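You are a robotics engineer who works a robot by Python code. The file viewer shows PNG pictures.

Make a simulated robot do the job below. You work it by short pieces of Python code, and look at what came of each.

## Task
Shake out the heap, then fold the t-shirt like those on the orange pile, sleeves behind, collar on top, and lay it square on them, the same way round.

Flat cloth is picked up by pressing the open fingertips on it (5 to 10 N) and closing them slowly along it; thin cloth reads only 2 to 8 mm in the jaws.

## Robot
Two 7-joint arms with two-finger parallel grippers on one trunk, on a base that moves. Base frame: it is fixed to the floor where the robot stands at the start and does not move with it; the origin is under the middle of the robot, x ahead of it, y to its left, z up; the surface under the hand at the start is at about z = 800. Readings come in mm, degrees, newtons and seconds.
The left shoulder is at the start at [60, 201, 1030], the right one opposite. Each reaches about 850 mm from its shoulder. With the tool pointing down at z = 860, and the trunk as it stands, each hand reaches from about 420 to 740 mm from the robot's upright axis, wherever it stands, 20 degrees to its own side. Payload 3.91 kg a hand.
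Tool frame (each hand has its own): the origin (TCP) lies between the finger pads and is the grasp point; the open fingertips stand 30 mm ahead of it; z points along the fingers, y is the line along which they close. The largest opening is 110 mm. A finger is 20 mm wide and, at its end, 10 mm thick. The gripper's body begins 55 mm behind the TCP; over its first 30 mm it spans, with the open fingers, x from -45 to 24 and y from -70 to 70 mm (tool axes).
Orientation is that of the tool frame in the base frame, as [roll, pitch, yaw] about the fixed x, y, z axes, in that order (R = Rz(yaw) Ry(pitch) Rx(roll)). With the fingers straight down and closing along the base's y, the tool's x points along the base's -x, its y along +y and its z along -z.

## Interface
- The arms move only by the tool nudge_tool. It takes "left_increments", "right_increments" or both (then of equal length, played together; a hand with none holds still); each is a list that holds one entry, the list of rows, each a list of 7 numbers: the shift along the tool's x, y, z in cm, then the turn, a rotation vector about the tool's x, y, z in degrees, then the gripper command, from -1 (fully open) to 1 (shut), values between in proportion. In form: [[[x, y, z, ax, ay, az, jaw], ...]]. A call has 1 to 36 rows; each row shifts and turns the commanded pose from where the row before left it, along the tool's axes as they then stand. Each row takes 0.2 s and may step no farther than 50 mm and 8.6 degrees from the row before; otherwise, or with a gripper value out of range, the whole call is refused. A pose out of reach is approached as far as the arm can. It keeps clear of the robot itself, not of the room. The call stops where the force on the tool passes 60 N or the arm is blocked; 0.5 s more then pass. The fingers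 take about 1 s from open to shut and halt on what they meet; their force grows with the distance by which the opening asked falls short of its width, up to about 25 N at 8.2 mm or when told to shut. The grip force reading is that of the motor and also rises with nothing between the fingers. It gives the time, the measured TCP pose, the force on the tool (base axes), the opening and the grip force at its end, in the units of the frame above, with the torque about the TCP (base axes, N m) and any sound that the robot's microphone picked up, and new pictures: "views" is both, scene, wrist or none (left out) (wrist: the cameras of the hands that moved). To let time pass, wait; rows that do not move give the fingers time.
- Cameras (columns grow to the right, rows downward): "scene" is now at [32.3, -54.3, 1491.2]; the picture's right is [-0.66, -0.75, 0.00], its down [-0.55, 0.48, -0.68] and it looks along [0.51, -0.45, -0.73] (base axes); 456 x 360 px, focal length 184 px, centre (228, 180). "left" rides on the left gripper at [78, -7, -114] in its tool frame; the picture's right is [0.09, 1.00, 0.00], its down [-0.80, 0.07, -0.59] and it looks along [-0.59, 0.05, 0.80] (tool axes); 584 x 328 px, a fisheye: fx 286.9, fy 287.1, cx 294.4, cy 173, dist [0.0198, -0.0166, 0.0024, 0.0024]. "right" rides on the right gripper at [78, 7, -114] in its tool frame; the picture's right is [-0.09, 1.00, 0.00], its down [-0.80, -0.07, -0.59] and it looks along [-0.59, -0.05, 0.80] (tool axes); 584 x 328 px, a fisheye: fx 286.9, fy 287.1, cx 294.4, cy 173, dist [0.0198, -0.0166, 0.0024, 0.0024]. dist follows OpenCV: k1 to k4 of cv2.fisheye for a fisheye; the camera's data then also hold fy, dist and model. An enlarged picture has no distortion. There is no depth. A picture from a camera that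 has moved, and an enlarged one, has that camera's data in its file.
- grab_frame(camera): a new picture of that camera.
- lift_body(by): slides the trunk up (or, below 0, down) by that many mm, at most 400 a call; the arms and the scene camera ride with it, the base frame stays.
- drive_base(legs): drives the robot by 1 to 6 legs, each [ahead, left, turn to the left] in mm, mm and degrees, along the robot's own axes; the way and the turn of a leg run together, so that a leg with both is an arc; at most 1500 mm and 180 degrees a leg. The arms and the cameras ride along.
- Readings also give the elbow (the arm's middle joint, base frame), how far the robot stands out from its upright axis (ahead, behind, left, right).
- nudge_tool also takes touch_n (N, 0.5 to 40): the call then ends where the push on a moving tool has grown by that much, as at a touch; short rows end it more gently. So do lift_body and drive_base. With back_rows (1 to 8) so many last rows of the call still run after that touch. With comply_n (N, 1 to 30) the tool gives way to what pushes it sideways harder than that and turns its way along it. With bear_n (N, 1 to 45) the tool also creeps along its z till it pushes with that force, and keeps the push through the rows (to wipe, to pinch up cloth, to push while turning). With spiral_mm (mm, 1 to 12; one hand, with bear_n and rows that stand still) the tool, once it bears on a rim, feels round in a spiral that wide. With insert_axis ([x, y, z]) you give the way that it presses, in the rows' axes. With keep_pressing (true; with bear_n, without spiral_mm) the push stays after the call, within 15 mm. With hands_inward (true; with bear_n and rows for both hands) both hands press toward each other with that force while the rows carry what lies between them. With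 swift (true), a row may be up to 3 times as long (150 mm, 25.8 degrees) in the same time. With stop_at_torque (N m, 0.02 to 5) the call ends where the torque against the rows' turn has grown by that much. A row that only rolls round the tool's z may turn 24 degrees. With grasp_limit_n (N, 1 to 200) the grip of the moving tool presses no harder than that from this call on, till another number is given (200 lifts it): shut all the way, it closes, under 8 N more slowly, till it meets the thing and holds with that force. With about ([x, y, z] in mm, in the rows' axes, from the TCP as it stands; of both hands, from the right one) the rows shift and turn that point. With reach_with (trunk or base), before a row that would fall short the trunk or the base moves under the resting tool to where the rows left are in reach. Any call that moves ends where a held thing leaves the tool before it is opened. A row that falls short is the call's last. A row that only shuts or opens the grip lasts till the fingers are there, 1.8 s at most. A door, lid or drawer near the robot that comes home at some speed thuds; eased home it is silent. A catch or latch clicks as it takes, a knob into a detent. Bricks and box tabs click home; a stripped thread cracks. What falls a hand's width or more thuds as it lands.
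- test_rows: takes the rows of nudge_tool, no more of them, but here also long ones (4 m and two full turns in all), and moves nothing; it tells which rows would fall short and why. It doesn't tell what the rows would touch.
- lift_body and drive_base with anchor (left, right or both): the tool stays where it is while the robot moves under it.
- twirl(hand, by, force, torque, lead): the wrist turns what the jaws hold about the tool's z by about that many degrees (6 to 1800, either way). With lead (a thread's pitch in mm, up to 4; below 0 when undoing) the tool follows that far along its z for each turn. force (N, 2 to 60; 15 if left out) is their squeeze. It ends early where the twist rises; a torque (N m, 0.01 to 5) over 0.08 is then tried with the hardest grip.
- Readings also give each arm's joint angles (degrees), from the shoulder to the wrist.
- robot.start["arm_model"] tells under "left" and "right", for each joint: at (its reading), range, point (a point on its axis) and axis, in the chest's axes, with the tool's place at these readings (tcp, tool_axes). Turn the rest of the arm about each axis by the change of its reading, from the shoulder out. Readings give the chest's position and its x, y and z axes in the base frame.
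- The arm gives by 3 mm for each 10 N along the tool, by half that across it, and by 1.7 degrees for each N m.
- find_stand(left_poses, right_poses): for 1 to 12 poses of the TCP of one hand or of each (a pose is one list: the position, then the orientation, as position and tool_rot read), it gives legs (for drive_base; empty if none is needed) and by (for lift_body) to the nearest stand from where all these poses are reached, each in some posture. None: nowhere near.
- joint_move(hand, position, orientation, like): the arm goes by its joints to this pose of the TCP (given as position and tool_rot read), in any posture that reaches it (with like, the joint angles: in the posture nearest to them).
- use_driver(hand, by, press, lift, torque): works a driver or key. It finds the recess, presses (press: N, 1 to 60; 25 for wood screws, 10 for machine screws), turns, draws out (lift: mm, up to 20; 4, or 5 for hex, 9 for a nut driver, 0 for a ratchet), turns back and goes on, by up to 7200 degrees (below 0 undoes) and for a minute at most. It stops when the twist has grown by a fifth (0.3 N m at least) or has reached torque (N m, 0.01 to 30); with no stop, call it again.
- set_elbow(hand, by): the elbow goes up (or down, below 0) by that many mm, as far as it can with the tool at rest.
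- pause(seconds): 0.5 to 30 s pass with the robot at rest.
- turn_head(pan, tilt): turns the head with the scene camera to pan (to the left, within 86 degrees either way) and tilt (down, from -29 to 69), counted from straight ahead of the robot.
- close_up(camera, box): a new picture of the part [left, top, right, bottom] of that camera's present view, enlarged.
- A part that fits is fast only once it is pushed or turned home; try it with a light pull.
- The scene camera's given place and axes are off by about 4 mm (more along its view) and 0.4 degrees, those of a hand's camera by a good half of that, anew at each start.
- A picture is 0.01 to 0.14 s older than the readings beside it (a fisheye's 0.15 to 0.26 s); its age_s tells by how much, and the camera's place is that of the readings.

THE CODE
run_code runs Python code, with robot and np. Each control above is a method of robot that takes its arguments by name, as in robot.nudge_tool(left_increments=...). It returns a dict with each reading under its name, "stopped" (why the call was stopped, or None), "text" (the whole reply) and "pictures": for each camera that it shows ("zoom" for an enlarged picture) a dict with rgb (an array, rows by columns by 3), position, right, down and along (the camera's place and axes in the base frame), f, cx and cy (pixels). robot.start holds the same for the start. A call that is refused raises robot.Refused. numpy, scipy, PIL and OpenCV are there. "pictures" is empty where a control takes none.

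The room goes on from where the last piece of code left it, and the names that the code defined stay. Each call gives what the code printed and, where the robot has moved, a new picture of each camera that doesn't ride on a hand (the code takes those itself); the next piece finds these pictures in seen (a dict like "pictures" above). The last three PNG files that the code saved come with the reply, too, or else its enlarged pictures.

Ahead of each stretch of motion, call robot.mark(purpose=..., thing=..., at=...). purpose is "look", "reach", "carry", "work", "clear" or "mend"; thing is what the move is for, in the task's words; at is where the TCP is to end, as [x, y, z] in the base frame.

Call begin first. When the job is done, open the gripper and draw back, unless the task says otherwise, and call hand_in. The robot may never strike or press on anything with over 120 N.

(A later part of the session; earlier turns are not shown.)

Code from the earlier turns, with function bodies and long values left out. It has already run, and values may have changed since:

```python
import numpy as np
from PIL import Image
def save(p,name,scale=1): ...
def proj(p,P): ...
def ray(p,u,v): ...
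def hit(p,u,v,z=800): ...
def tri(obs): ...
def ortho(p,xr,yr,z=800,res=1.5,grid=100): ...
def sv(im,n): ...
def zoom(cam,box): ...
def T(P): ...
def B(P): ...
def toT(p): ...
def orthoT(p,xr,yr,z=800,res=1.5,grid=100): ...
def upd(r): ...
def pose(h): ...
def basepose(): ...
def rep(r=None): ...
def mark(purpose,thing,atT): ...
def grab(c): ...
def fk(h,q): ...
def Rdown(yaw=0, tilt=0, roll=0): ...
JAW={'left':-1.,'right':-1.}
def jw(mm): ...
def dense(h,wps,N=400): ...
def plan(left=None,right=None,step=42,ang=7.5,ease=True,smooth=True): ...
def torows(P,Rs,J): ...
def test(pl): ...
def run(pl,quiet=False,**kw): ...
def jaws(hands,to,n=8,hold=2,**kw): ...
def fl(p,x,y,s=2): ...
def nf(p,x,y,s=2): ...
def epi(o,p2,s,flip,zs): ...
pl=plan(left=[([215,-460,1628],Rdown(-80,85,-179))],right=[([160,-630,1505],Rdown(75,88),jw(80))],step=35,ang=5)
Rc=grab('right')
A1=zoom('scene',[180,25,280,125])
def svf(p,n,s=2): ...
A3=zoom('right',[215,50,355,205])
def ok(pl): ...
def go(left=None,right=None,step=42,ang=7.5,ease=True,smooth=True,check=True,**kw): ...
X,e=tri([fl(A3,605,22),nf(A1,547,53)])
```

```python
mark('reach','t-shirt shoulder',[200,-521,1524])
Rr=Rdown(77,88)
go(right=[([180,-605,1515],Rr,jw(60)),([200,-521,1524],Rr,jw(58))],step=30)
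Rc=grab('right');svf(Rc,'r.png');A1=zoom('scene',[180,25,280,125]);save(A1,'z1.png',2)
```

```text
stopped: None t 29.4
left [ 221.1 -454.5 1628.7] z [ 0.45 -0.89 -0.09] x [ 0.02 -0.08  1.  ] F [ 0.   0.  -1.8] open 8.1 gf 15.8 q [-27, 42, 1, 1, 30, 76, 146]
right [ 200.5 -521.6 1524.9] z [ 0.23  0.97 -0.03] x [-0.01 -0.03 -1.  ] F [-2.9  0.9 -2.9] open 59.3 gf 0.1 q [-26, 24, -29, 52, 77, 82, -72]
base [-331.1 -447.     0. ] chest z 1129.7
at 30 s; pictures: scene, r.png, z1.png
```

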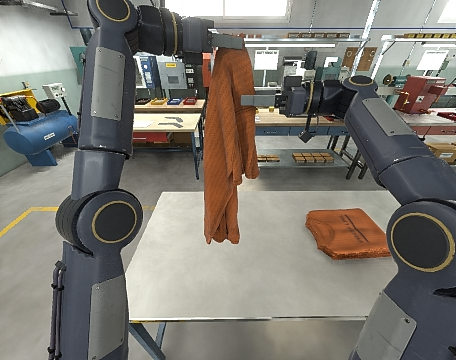

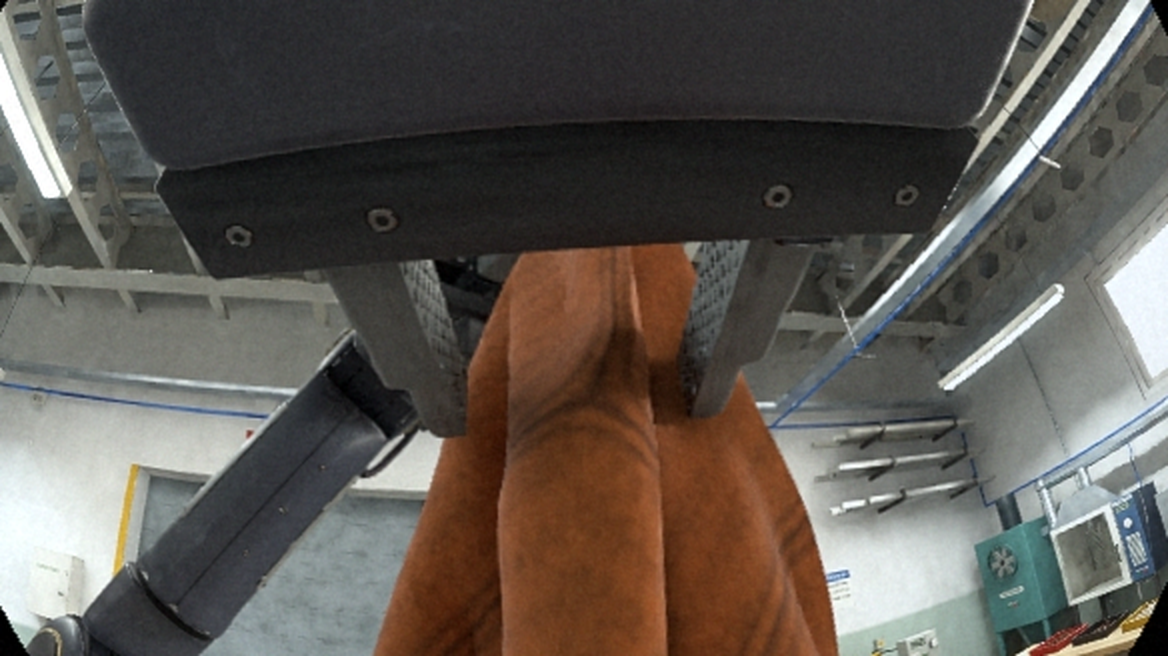

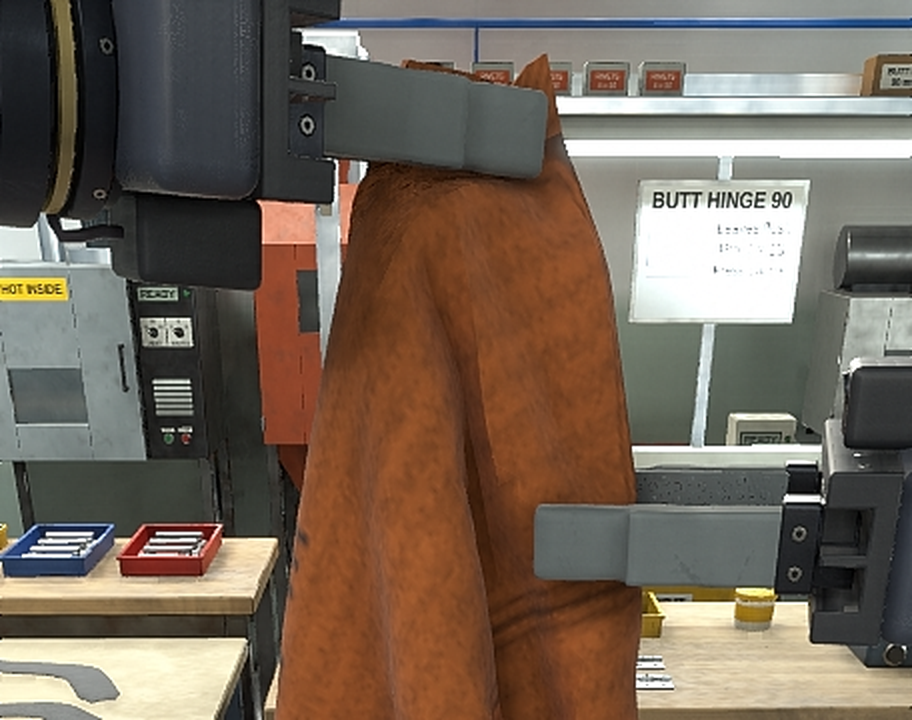

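```python
jaws(['right'],1,n=4,hold=2)
mark('work','shake out the t-shirt',[215,-540,1600])
pl=plan(left=[([135,-445,1600],Rdown(-60,85,-175))],right=[([212,-538,1580],Rdown(60,85,-75))],ang=8)
print(ok(pl))
```

```text
stopped: None t 38.2
left [ 221.1 -454.5 1628.7] z [ 0.45 -0.89 -0.09] x [ 0.02 -0.08  1.  ] F [-0.1  0.1 -2.1] open 8.1 gf 15.5 q [-27, 42, 1, 1, 30, 76, 146]
right [ 200.2 -521.5 1524.9] z [ 0.23  0.97 -0.03] x [-0.01 -0.03 -1.  ] F [-2.6  1.1 -2.9] open 6.0 gf 5.6 q [-26, 24, -29, 51, 76, 82, -72]
base [-331.1 -447.     0. ] chest z 1129.7
True
at 38 s; pictures: scene
```

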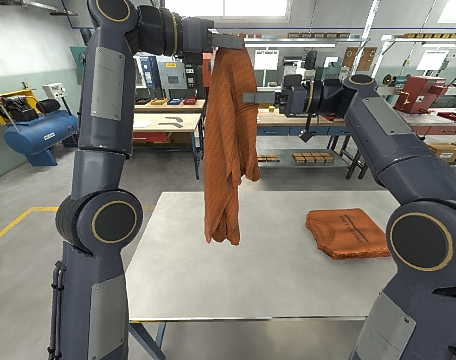

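```python
r=run(pl)
Rc=grab('right');svf(Rc,'r.png');A1=zoom('scene',[170,20,300,130]);save(A1,'z1.png',2)
```

```text
stopped: None t 40.9
left [ 136.2 -446.1 1599.2] z [ 0.5  -0.86 -0.09] x [-0.03 -0.12  0.99] F [ 4.9 -2.8 -0.3] open 8.3 gf 16.5 q [-30, 11, 3, 56, 29, 51, 134]
right [ 211.  -537.  1579.3] z [ 0.49  0.87 -0.08] x [ 0.83 -0.5  -0.25] F [-7.   3.5 -4.9] open 6.5 gf 6.6 q [-32, 21, -32, 44, 62, 70, -133]
base [-331.1 -447.     0. ] chest z 1129.2
at 42 s; pictures: scene, r.png, z1.png
```

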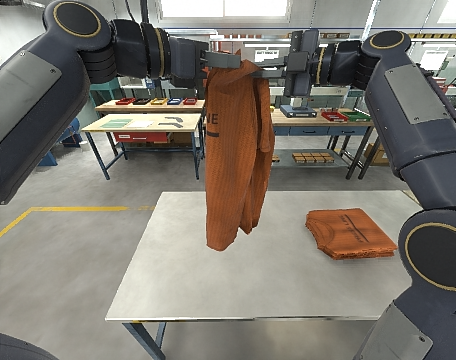

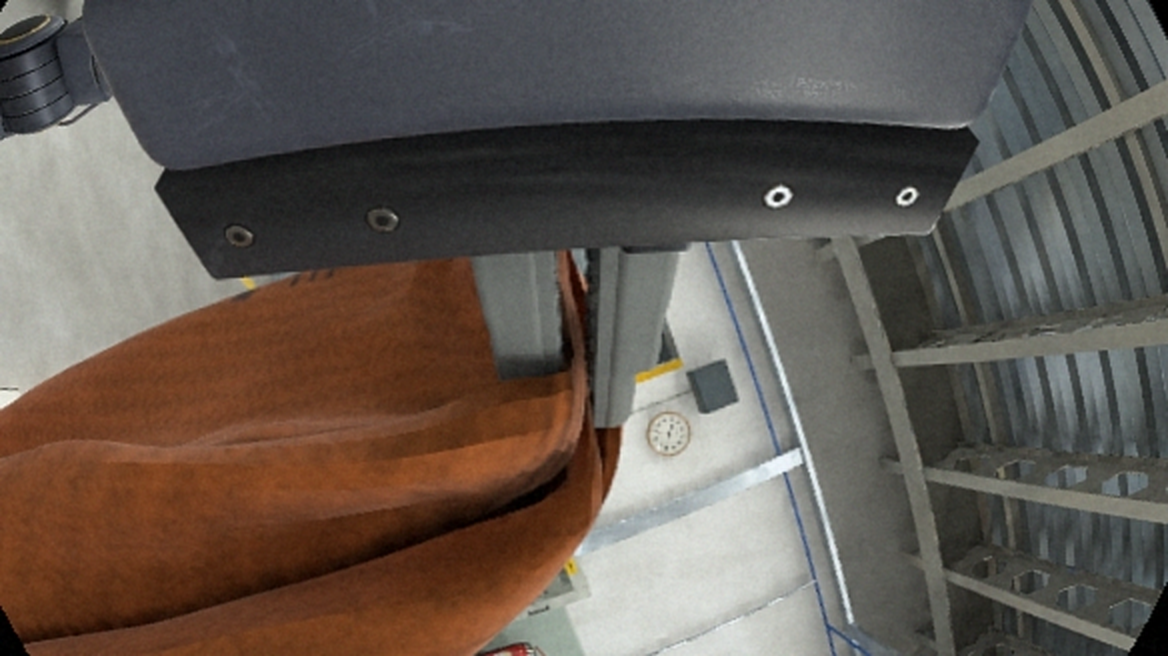

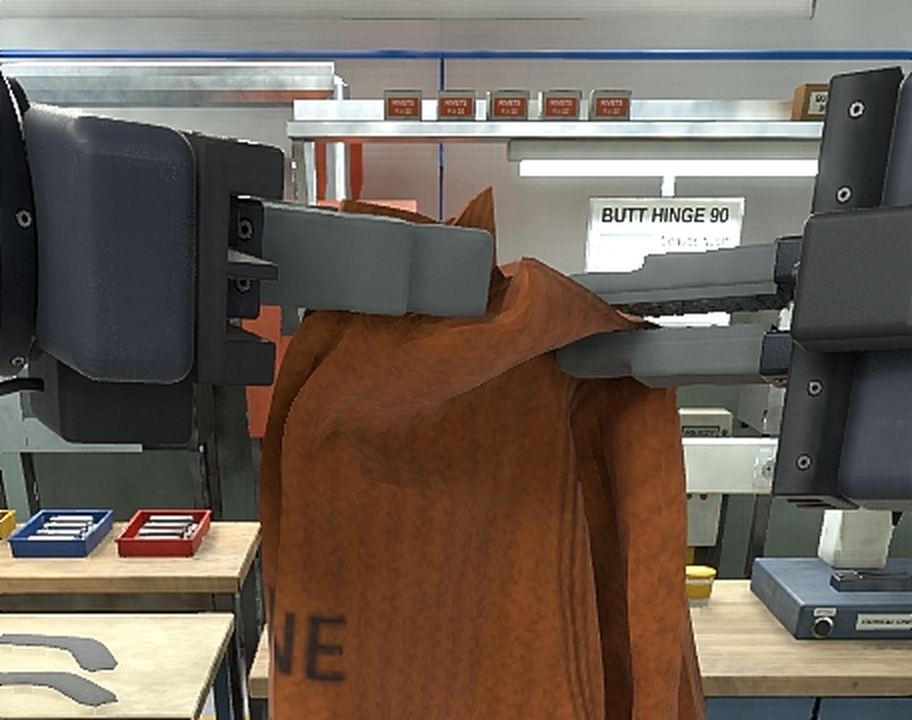

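```python
mark('reach','t-shirt other shoulder',[70,-300,1180])
pl=plan(left=[([140,-448,1598],None,jw(50))],ease=False)
jaws(['left'],jw(60),n=3,hold=0)
pl=plan(left=[([100,-385,1590],Rdown(-58,85,-160),jw(80)),([70,-320,1420],Rdown(-55,88,-85)),([60,-300,1200],Rdown(-50,88,0))],
        right=[([212,-538,1590],Rdown(58,85,-90)),([212,-530,1605],Rdown(55,85,-125)),([212,-520,1620],Rdown(52,85,-155))],ang=8.3)
if ok(pl):
    r=run(pl)
    S=grab('scene');save(S,'s.png',2.5);Lc=grab('left');svf(Lc,'l.png')
```

```text
stopped: None t 45.4
left [ 134.8 -445.9 1599.6] z [ 0.5  -0.86 -0.08] x [-0.04 -0.12  0.99] F [ 0.2  0.2 -0.8] open 60.3 gf 0.1 q [-30, 11, 4, 57, 29, 50, 134]
right [ 211.8 -538.5 1579.1] z [ 0.5   0.86 -0.08] x [ 0.83 -0.5  -0.25] F [-2.3  1.  -3.9] open 6.2 gf 6.2 q [-32, 21, -32, 44, 62, 70, -132]
base [-331.1 -447.     0. ] chest z 1129.2
stopped: None t 50.8
left [  57.8 -299.3 1199.8] z [ 0.64 -0.77 -0.04] x [-0.03  0.02 -1.  ] F [ 0.1 -0.5 -0.5] open 80.3 gf 0.1 q [-57, -5, -74, 138, 92, 57, -148]
right [ 211.9 -520.1 1620.7] z [ 0.61  0.78 -0.09] x [ 0.39 -0.2   0.9 ] F [-2.   0.7 -4. ] open 6.2 gf 5.8 q [5, 33, 86, 34, -42, 63, -172]
base [-331.1 -447.     0. ] chest z 1129.7
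at 52 s; pictures: scene, s.png, l.png
```

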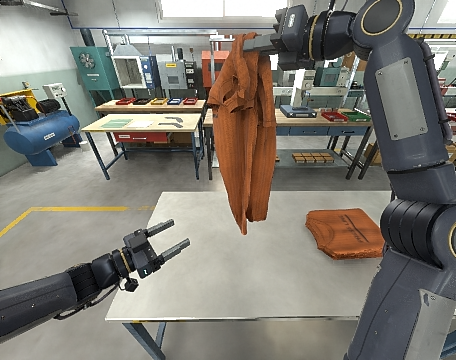

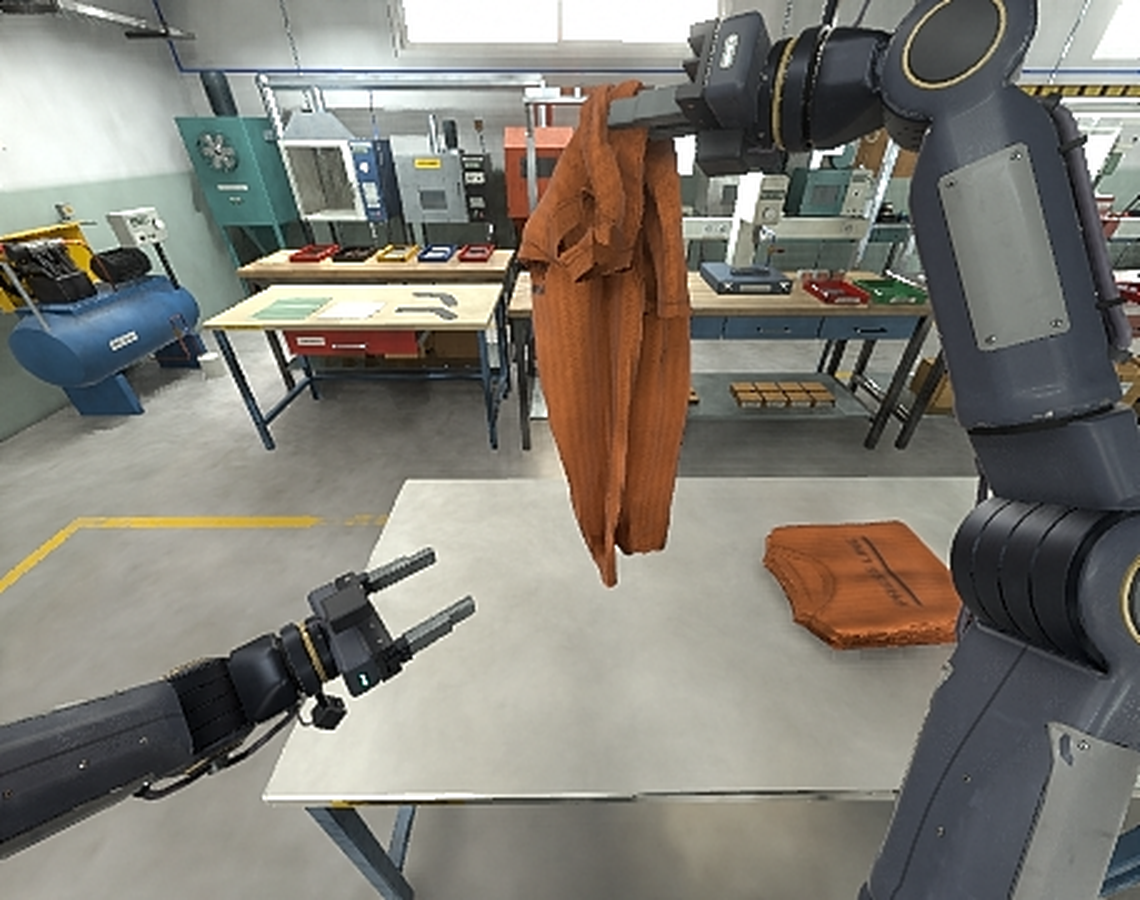

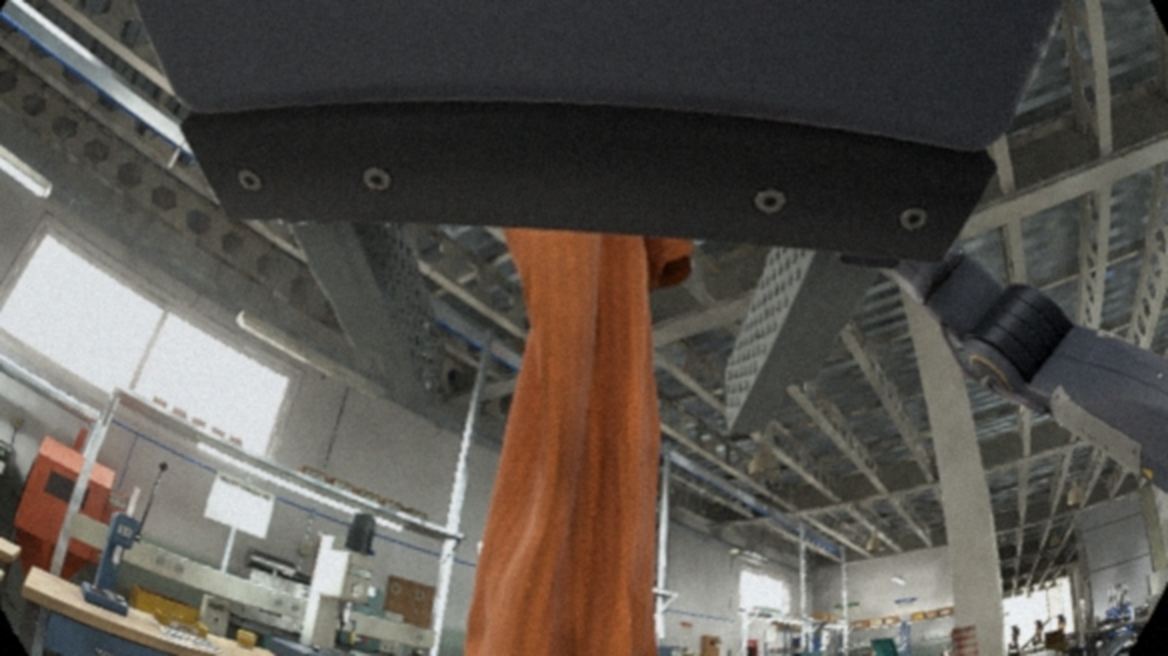

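```python
A1=zoom('scene',[195,20,295,130]);save(A1,'z1.png',2.5)
Rc=grab('right');save(Rc,'r.png',2)
```

```text
at 52 s; pictures: z1.png, r.png
```

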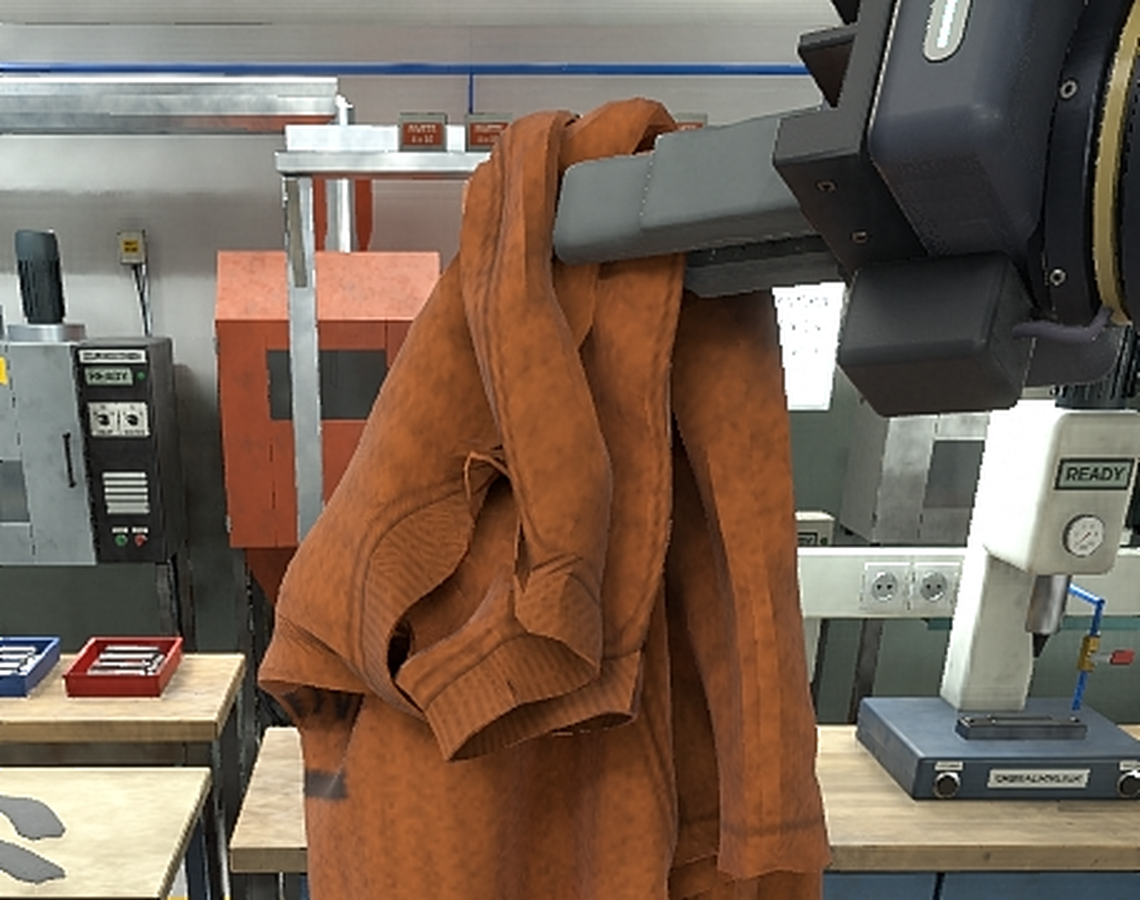

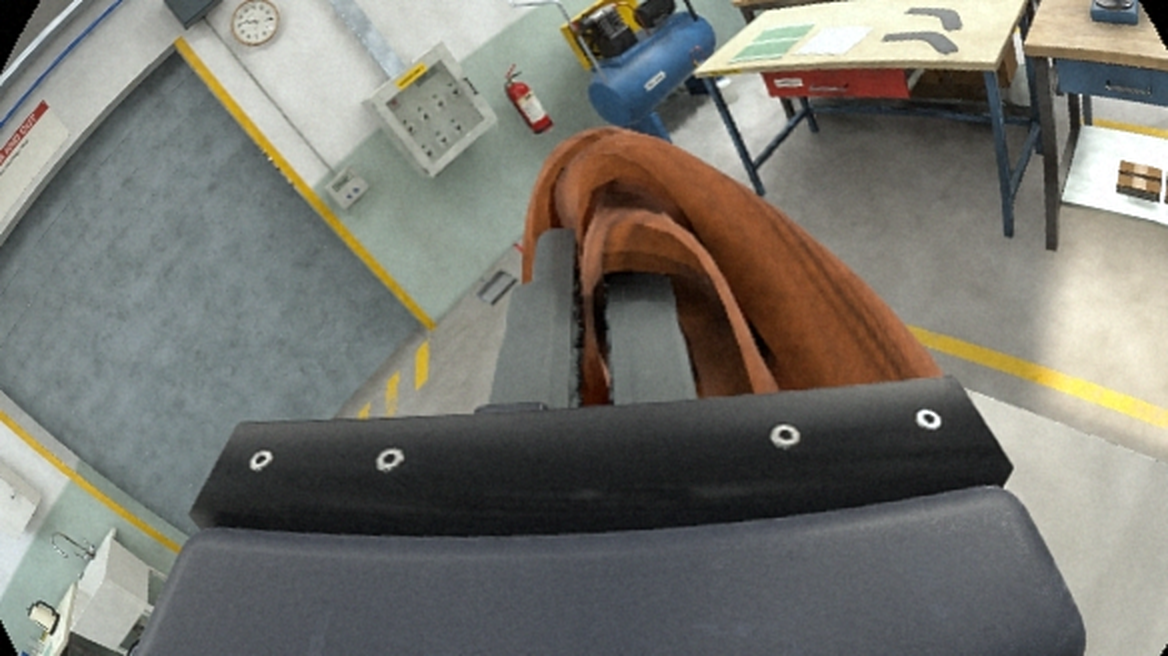

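```python
mark('work','shake out the t-shirt',[200,-520,1540])
for tl,z in[(40,1520),(50,1540),(55,1560)]:
    pl=plan(right=[([190,-530,z],Rdown(45,tl,-125))]);print(tl,z,ok(pl))
```

```text
NOT OK right hand would fall short: row 8 (row 8: joint 4 at its end (1 is at the shoulder); short by 4.0 mm and 3.0 degrees; no clear posture reaches the last pose from here; it does with the base 200.0 mm ahead and 0.0 to the left; it does with the tool turned by [23.0, -15.0, 11.0] degrees about the base axes; with reach_with the robot looks for a place from which the rows are in reach)
40 1520 False
50 1540 True
55 1560 True
at 52 s; pictures: scene
```

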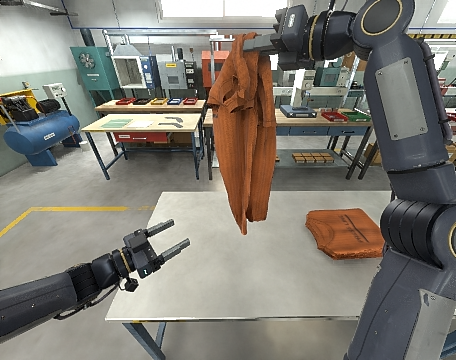

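```python
go(right=[([150,-520,1530],Rdown(45,45,-125))])
def shake(hands,vec,n=3):
    kw={}
    for h in hands:
        p,Rm=pose(h);d=Rm.T@np.array(vec,float)/10;j=JAW[h]
        kw[h+'_increments']=[[[*map(float,d),0,0,0,j],[0,0,0,0,0,0,j],[*map(float,-d),0,0,0,j],[0,0,0,0,0,0,j]]*n]
    r=upd(robot.nudge_tool(swift=True,**kw));rep(r);return r
A1=zoom('scene',[175,20,315,170]);save(A1,'z0.png',1.5)
shake(['right'],[20,20,-100],n=2)
robot.pause(seconds=1)
S=grab('scene');save(S,'s.png',2.5);Lc=grab('left');svf(Lc,'l.png')
```

```text
stopped: None t 53.6
left [  57.7 -298.8 1200.1] z [ 0.64 -0.77 -0.04] x [-0.03  0.02 -1.  ] F [ 0.2 -0.3 -0.5] open 80.3 gf 0.0 q [-57, -5, -74, 138, 92, 57, -148]
right [ 149.4 -519.2 1530. ] z [ 0.51  0.5  -0.7 ] x [ 0.86 -0.3   0.41] F [-0.9  0.3 -2.7] open 6.2 gf 6.1 q [-13, 29, 64, 30, -49, 100, -133]
base [-331.1 -447.     0. ] chest z 1129.7
stopped: None t 57.4
left [  57.7 -299.  1200.1] z [ 0.64 -0.77 -0.04] x [-0.03  0.02 -1.  ] F [-0.1 -0.1 -0.8] open 80.3 gf 0.0 q [-57, -6, -74, 138, 92, 56, -147]
right [ 150.  -519.7 1529.8] z [ 0.5  0.5 -0.7] x [ 0.87 -0.29  0.41] F [-1.1  0.2 -2.8] open 6.2 gf 6.3 q [-13, 29, 65, 29, -49, 100, -133]
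base [-331.1 -447.     0. ] chest z 1128.8
at 60 s; pictures: scene, z0.png, s.png, l.png
```

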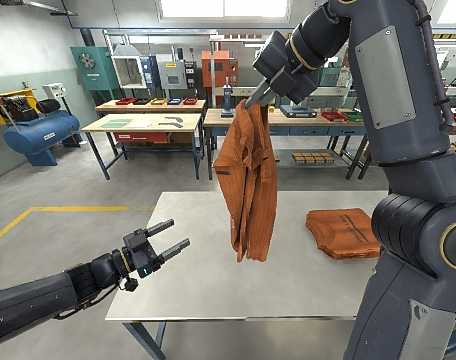

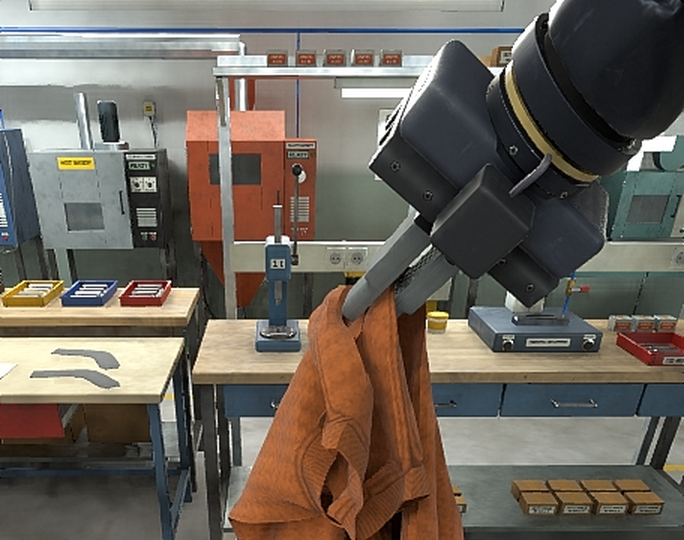

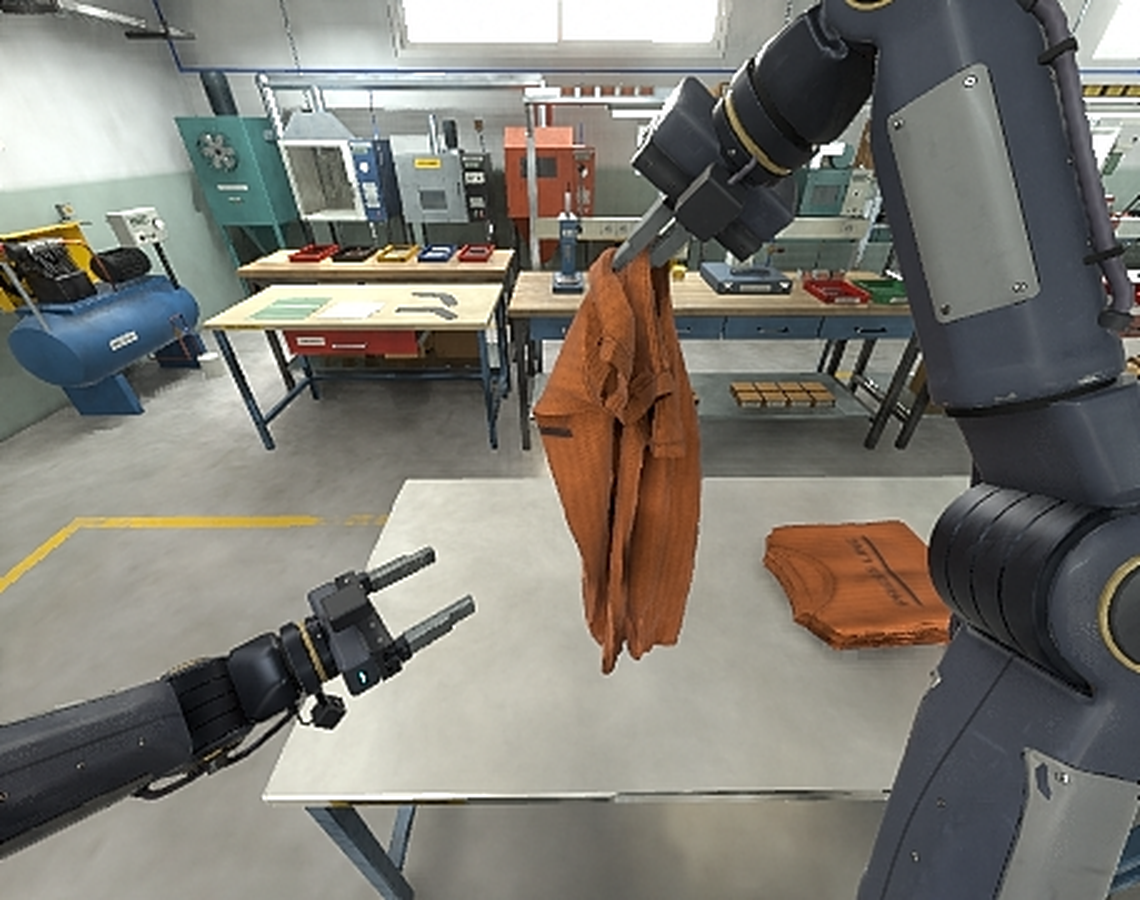

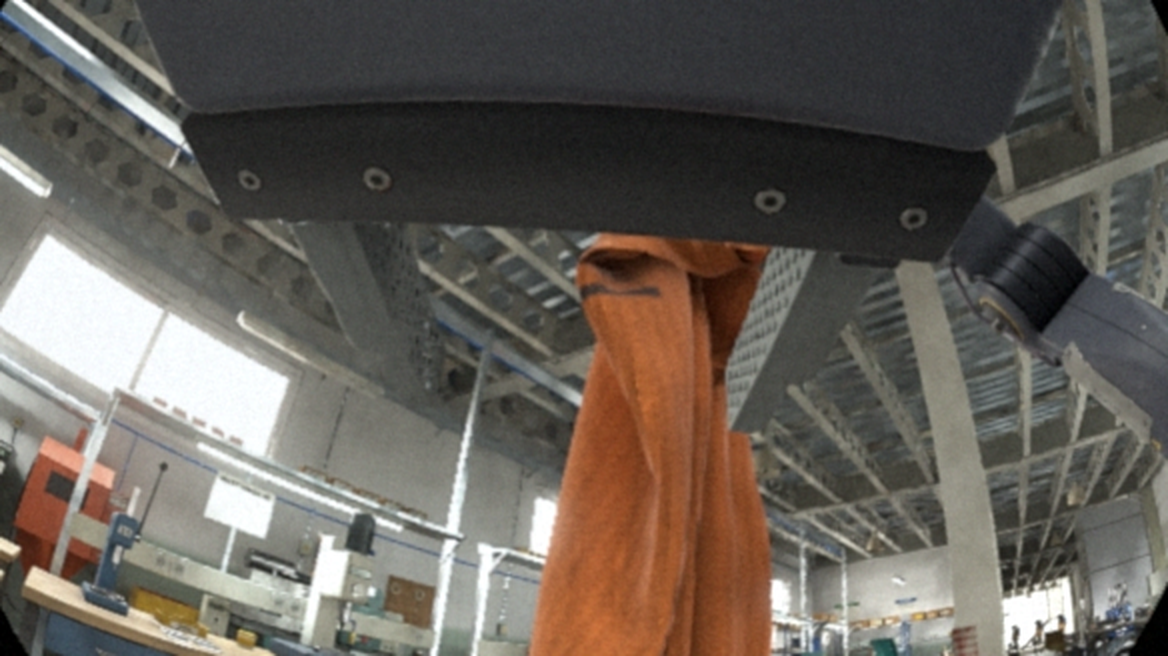

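```python
A1=zoom('scene',[215,80,285,150]);save(A1,'z1.png',2.5)
A2=zoom('right',[230,40,400,205]);save(A2,'z2.png',2)
A3=zoom('scene',[200,120,300,200]);save(A3,'z3.png',2.5)
```

```text
at 64 s; pictures: z1.png, z2.png, z3.png
```

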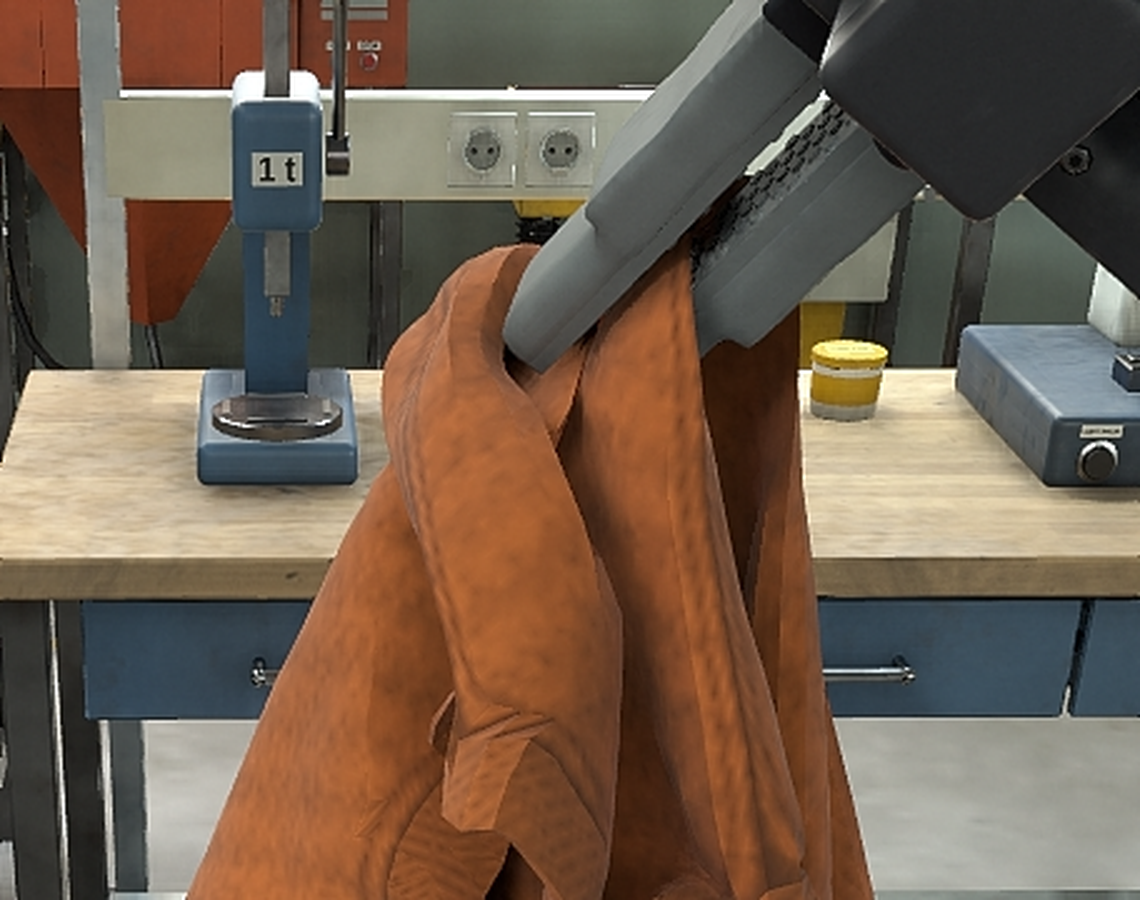

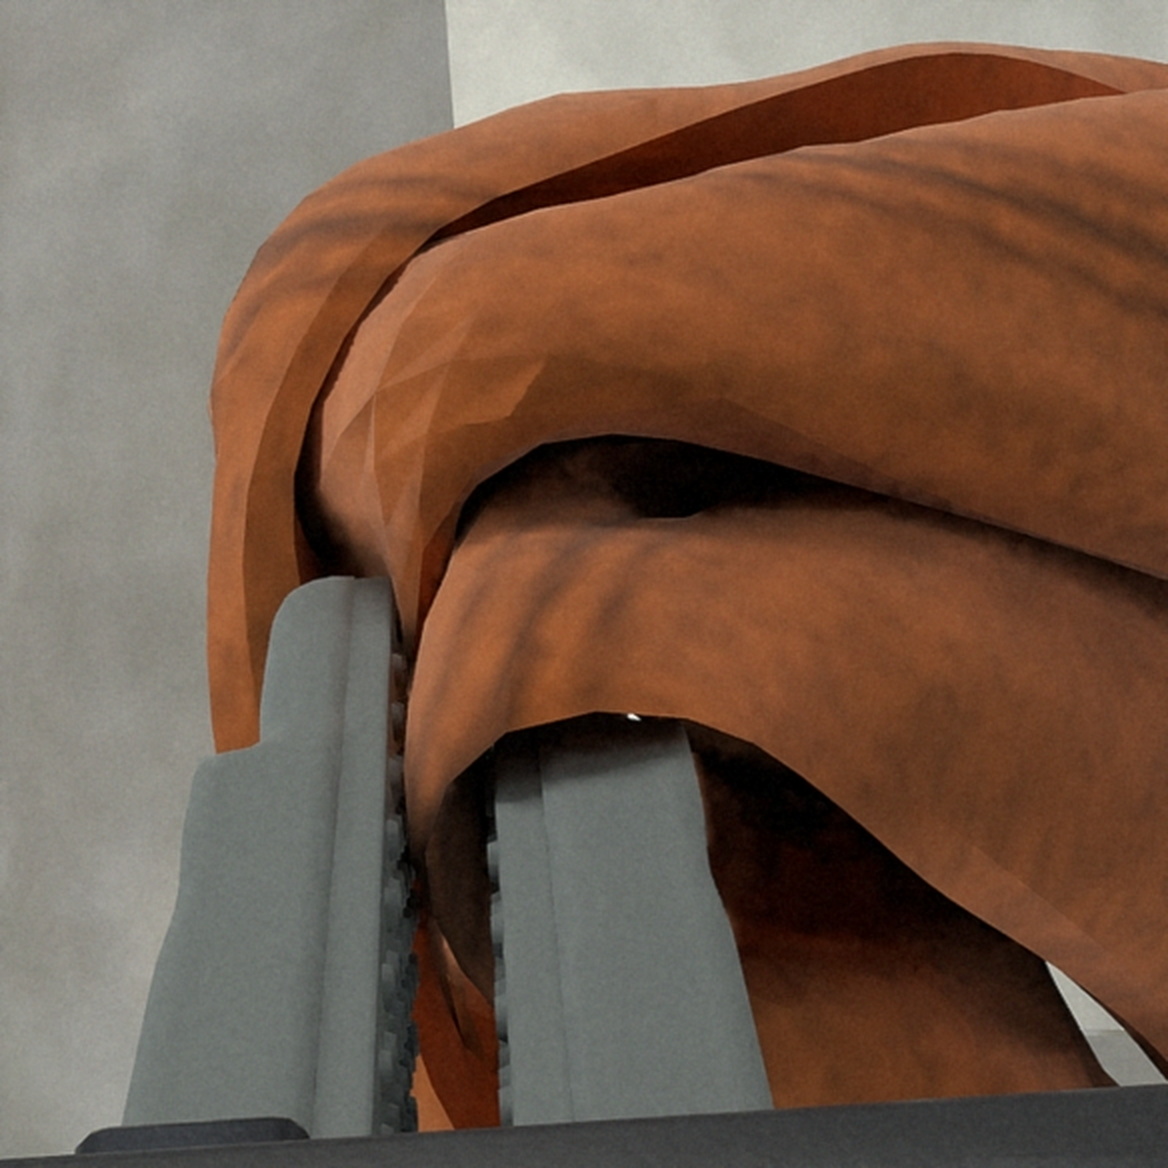

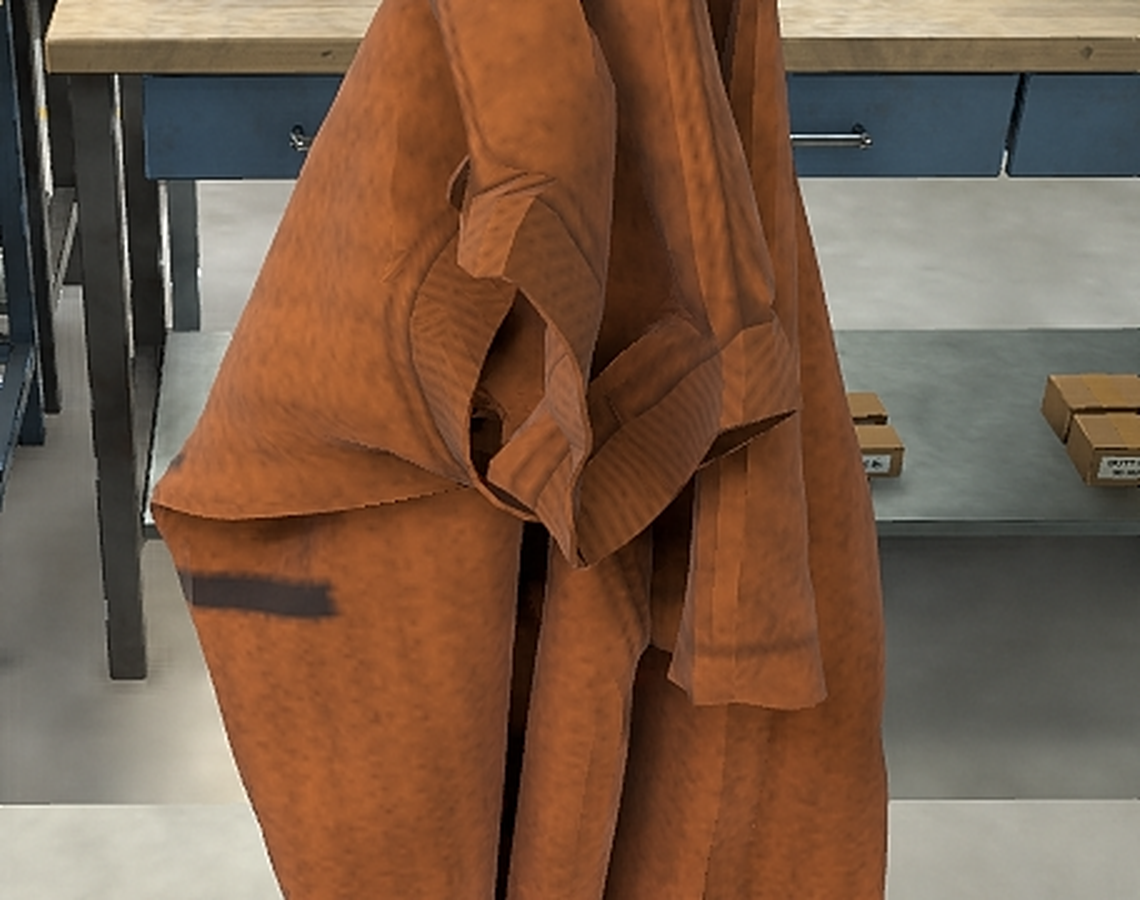

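```python
mark('reach','t-shirt other shoulder',[140,-475,1478])
go(left=[([55,-385,1455],Rdown(-42,90,0),jw(52))])
Lc=grab('left');svf(Lc,'l.png');A3=zoom('left',[220,50,370,205]);svf(A3,'z3.png');A1=zoom('scene',[205,80,285,160]);save(A1,'z1.png',2.5)
```

```text
stopped: None t 66.4
left [  54.7 -386.1 1454.4] z [ 0.74 -0.67 -0.  ] x [-0.  0. -1.] F [ 0.4 -0.4 -1.1] open 51.2 gf 0.0 q [-18, -19, 11, 111, 48, 16, -62]
right [ 150.2 -519.6 1529.7] z [ 0.5  0.5 -0.7] x [ 0.86 -0.29  0.41] F [-1.   0.4 -2.7] open 6.2 gf 6.3 q [-13, 29, 65, 29, -49, 100, -133]
base [-331.1 -447.     0. ] chest z 1128.8
at 67 s; pictures: scene, l.png, z3.png, z1.png
```

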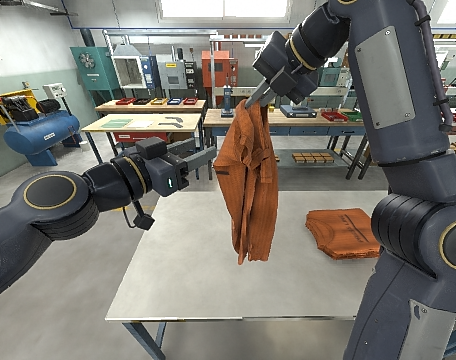

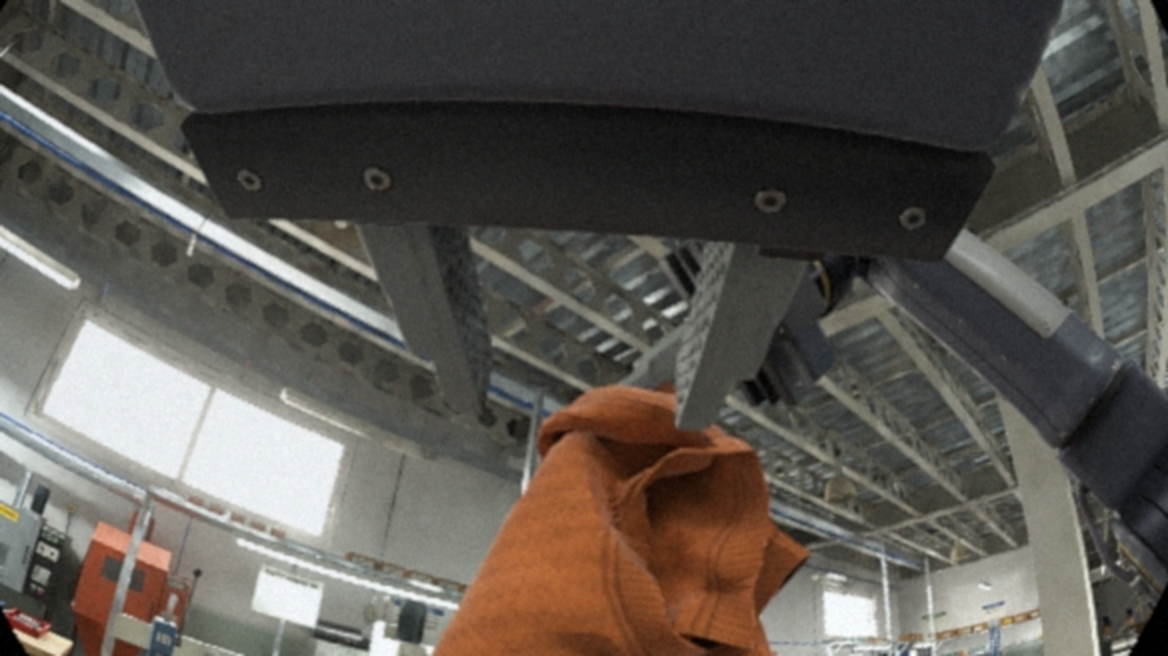

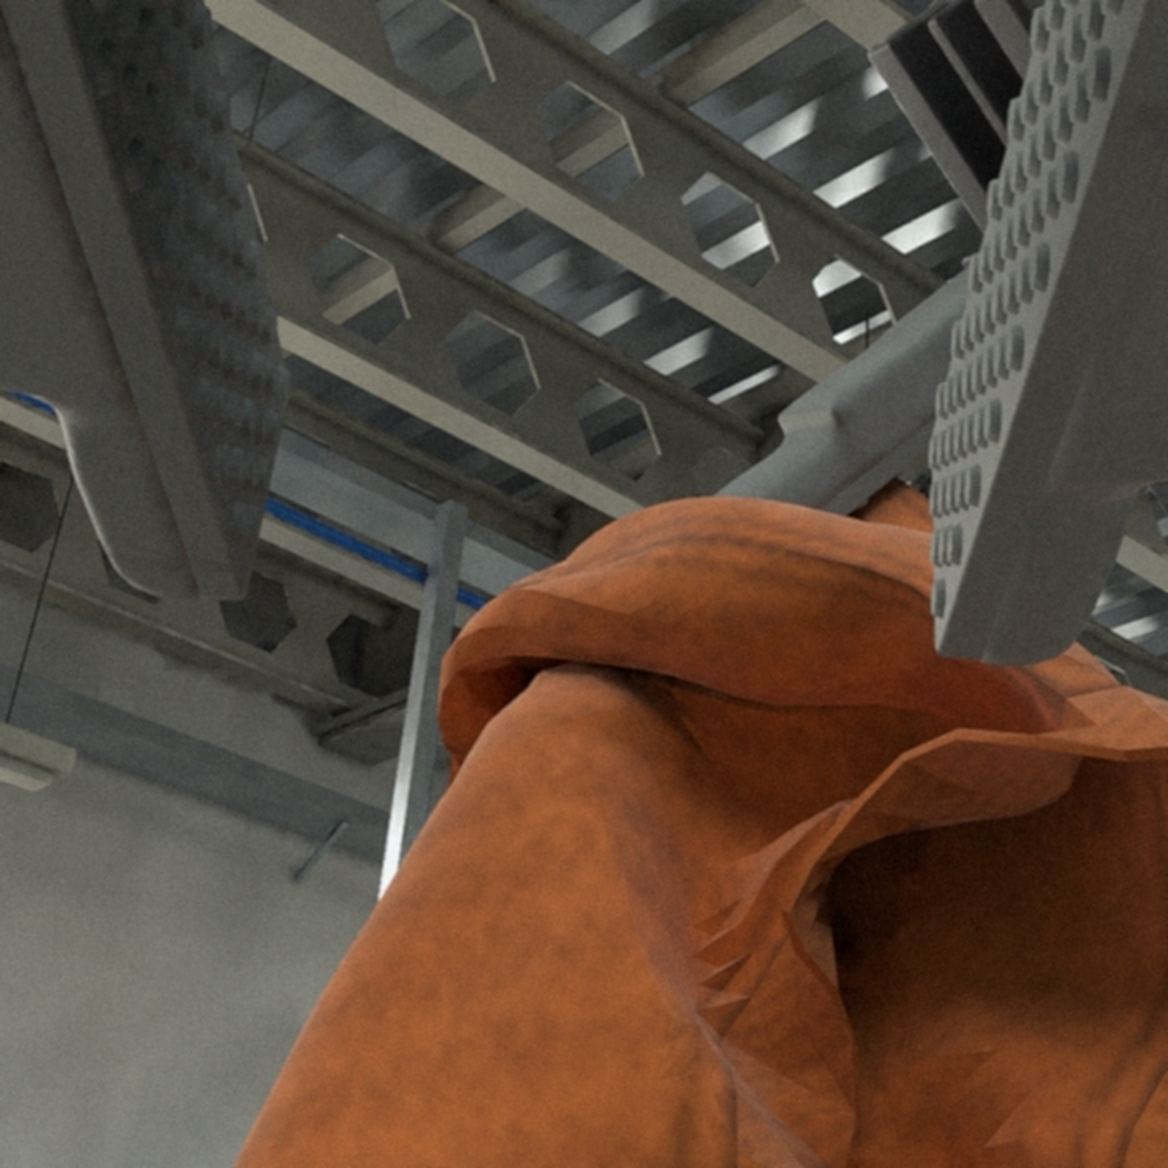

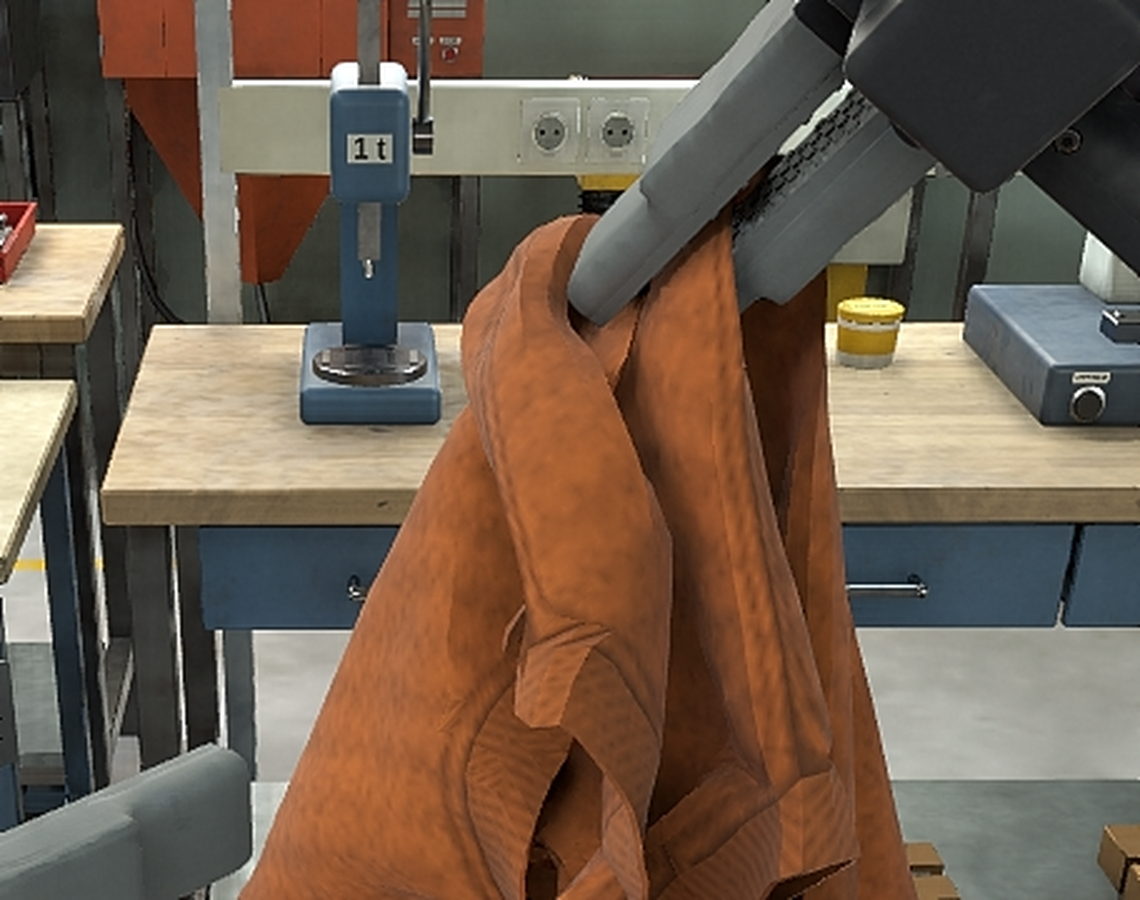

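```python
# scene-camera bias from the known right fingertip
p,Rm=pose('right')
for dx in(-10,10):
  for dy in(-3,-13):
    Xf=B(p+Rm@[dx,dy,30]);print(dx,dy,T(Xf).round(),(proj(A1,Xf)*2.5).round(),((584-proj(A3,Xf))*2).round())
for nm,x,y in[('neck',1065,700),('seam',860,570),('seam',750,535),('tip',650,545),('lip',520,595),('lower',780,700),('panel',580,675)]:
    print(nm);epi(fl(A3,x,y),A1,2.5,False,range(250,340,15))
```

```text
-10 -3 [ 157. -499. 1506.] [638. 308.] [729. 608.]
-10 -13 [ 157. -491. 1512.] [598. 277.] [691. 551.]
10 -3 [ 174. -505. 1514.] [661. 244.] [678. 604.]
10 -13 [ 174. -497. 1520.] [622. 213.] [642. 550.]
neck
250 [ 100. -500. 1477.] [662. 553.]
265 [ 108. -511. 1483.] [721. 505.]
280 [ 116. -522. 1489.] [778. 459.]
295 [ 124. -533. 1495.] [834. 413.]
310 [ 132. -544. 1501.] [890. 367.]
325 [ 140. -555. 1507.] [944. 323.]
seam
250 [ 114. -480. 1491.] [551. 453.]
265 [ 123. -490. 1498.] [603. 401.]
280 [ 132. -500. 1505.] [654. 350.]
295 [ 141. -510. 1512.] [704. 300.]
310 [ 150. -520. 1518.] [753. 250.]
325 [ 159. -529. 1525.] [802. 202.]
seam
250 [ 123. -469. 1494.] [492. 421.]
265 [ 132. -479. 1501.] [540. 368.]
280 [ 142. -488. 1508.] [587. 317.]
295 [ 151. -497. 1515.] [634. 266.]
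310 [ 161. -507. 1522.] [680. 216.]
325 [ 170. -516. 1529.] [724. 167.]
tip
250 [ 132. -461. 1493.] [446. 417.]
265 [ 142. -470. 1499.] [491. 365.]
280 [ 152. -479. 1506.] [535. 314.]
295 [ 162. -487. 1513.] [578. 264.]
310 [ 172. -496. 1520.] [620. 216.]
325 [ 182. -505. 1527.] [662. 168.]
lip
250 [ 144. -451. 1486.] [394. 433.]
265 [ 155. -460. 1492.] [435. 384.]
280 [ 165. -468. 1499.] [475. 336.]
295 [ 176. -476. 1505.] [514. 289.]
310 [ 187. -484. 1512.] [552. 243.]
325 [ 198. -493. 1518.] [590. 199.]
lower
250 [ 126. -478. 1477.] [535. 510.]
265 [ 135. -488. 1483.] [584. 463.]
280 [ 145. -498. 1489.] [632. 417.]
295 [ 154. -508. 1495.] [679. 372.]
310 [ 164. -518. 1501.] [724. 328.]
325 [ 174. -528. 1507.] [769. 285.]
panel
250 [ 142. -460. 1478.] [438. 477.]
265 [ 152. -469. 1484.] [481. 431.]
280 [ 163. -478. 1490.] [523. 385.]
295 [ 173. -486. 1496.] [563. 340.]
310 [ 184. -495. 1502.] [603. 297.]
325 [ 195. -504. 1508.] [642. 254.]
at 67 s; pictures: none, as the robot has not moved
```

```python
mark('reach','t-shirt other shoulder',[126,-470,1493])
Rl=Rdown(-82,92,113)
go(left=[([85,-395,1480],Rdown(-60,91,55),jw(46)),([120,-425,1492],Rl,jw(44))],ang=8.3)
Lc=grab('left');save(Lc,'l.png',2);A1=zoom('scene',[205,80,285,160]);save(A1,'z1.png',2.5)
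```

```text
stopped: None t 72.6
left [ 119.5 -424.5 1492.3] z [ 0.14 -0.99  0.03] x [0.91 0.14 0.4 ] F [-0.7  0.1 -0.4] open 44.5 gf 0.1 q [40, 31, 90, 78, 22, 47, -172]
right [ 149.9 -519.5 1529.9] z [ 0.5  0.5 -0.7] x [ 0.86 -0.29  0.41] F [-1.   0.3 -2.6] open 6.2 gf 5.9 q [-13, 29, 65, 29, -49, 100, -133]
base [-331.1 -447.     0. ] chest z 1129.3
at 73 s; pictures: scene, l.png, z1.png
```

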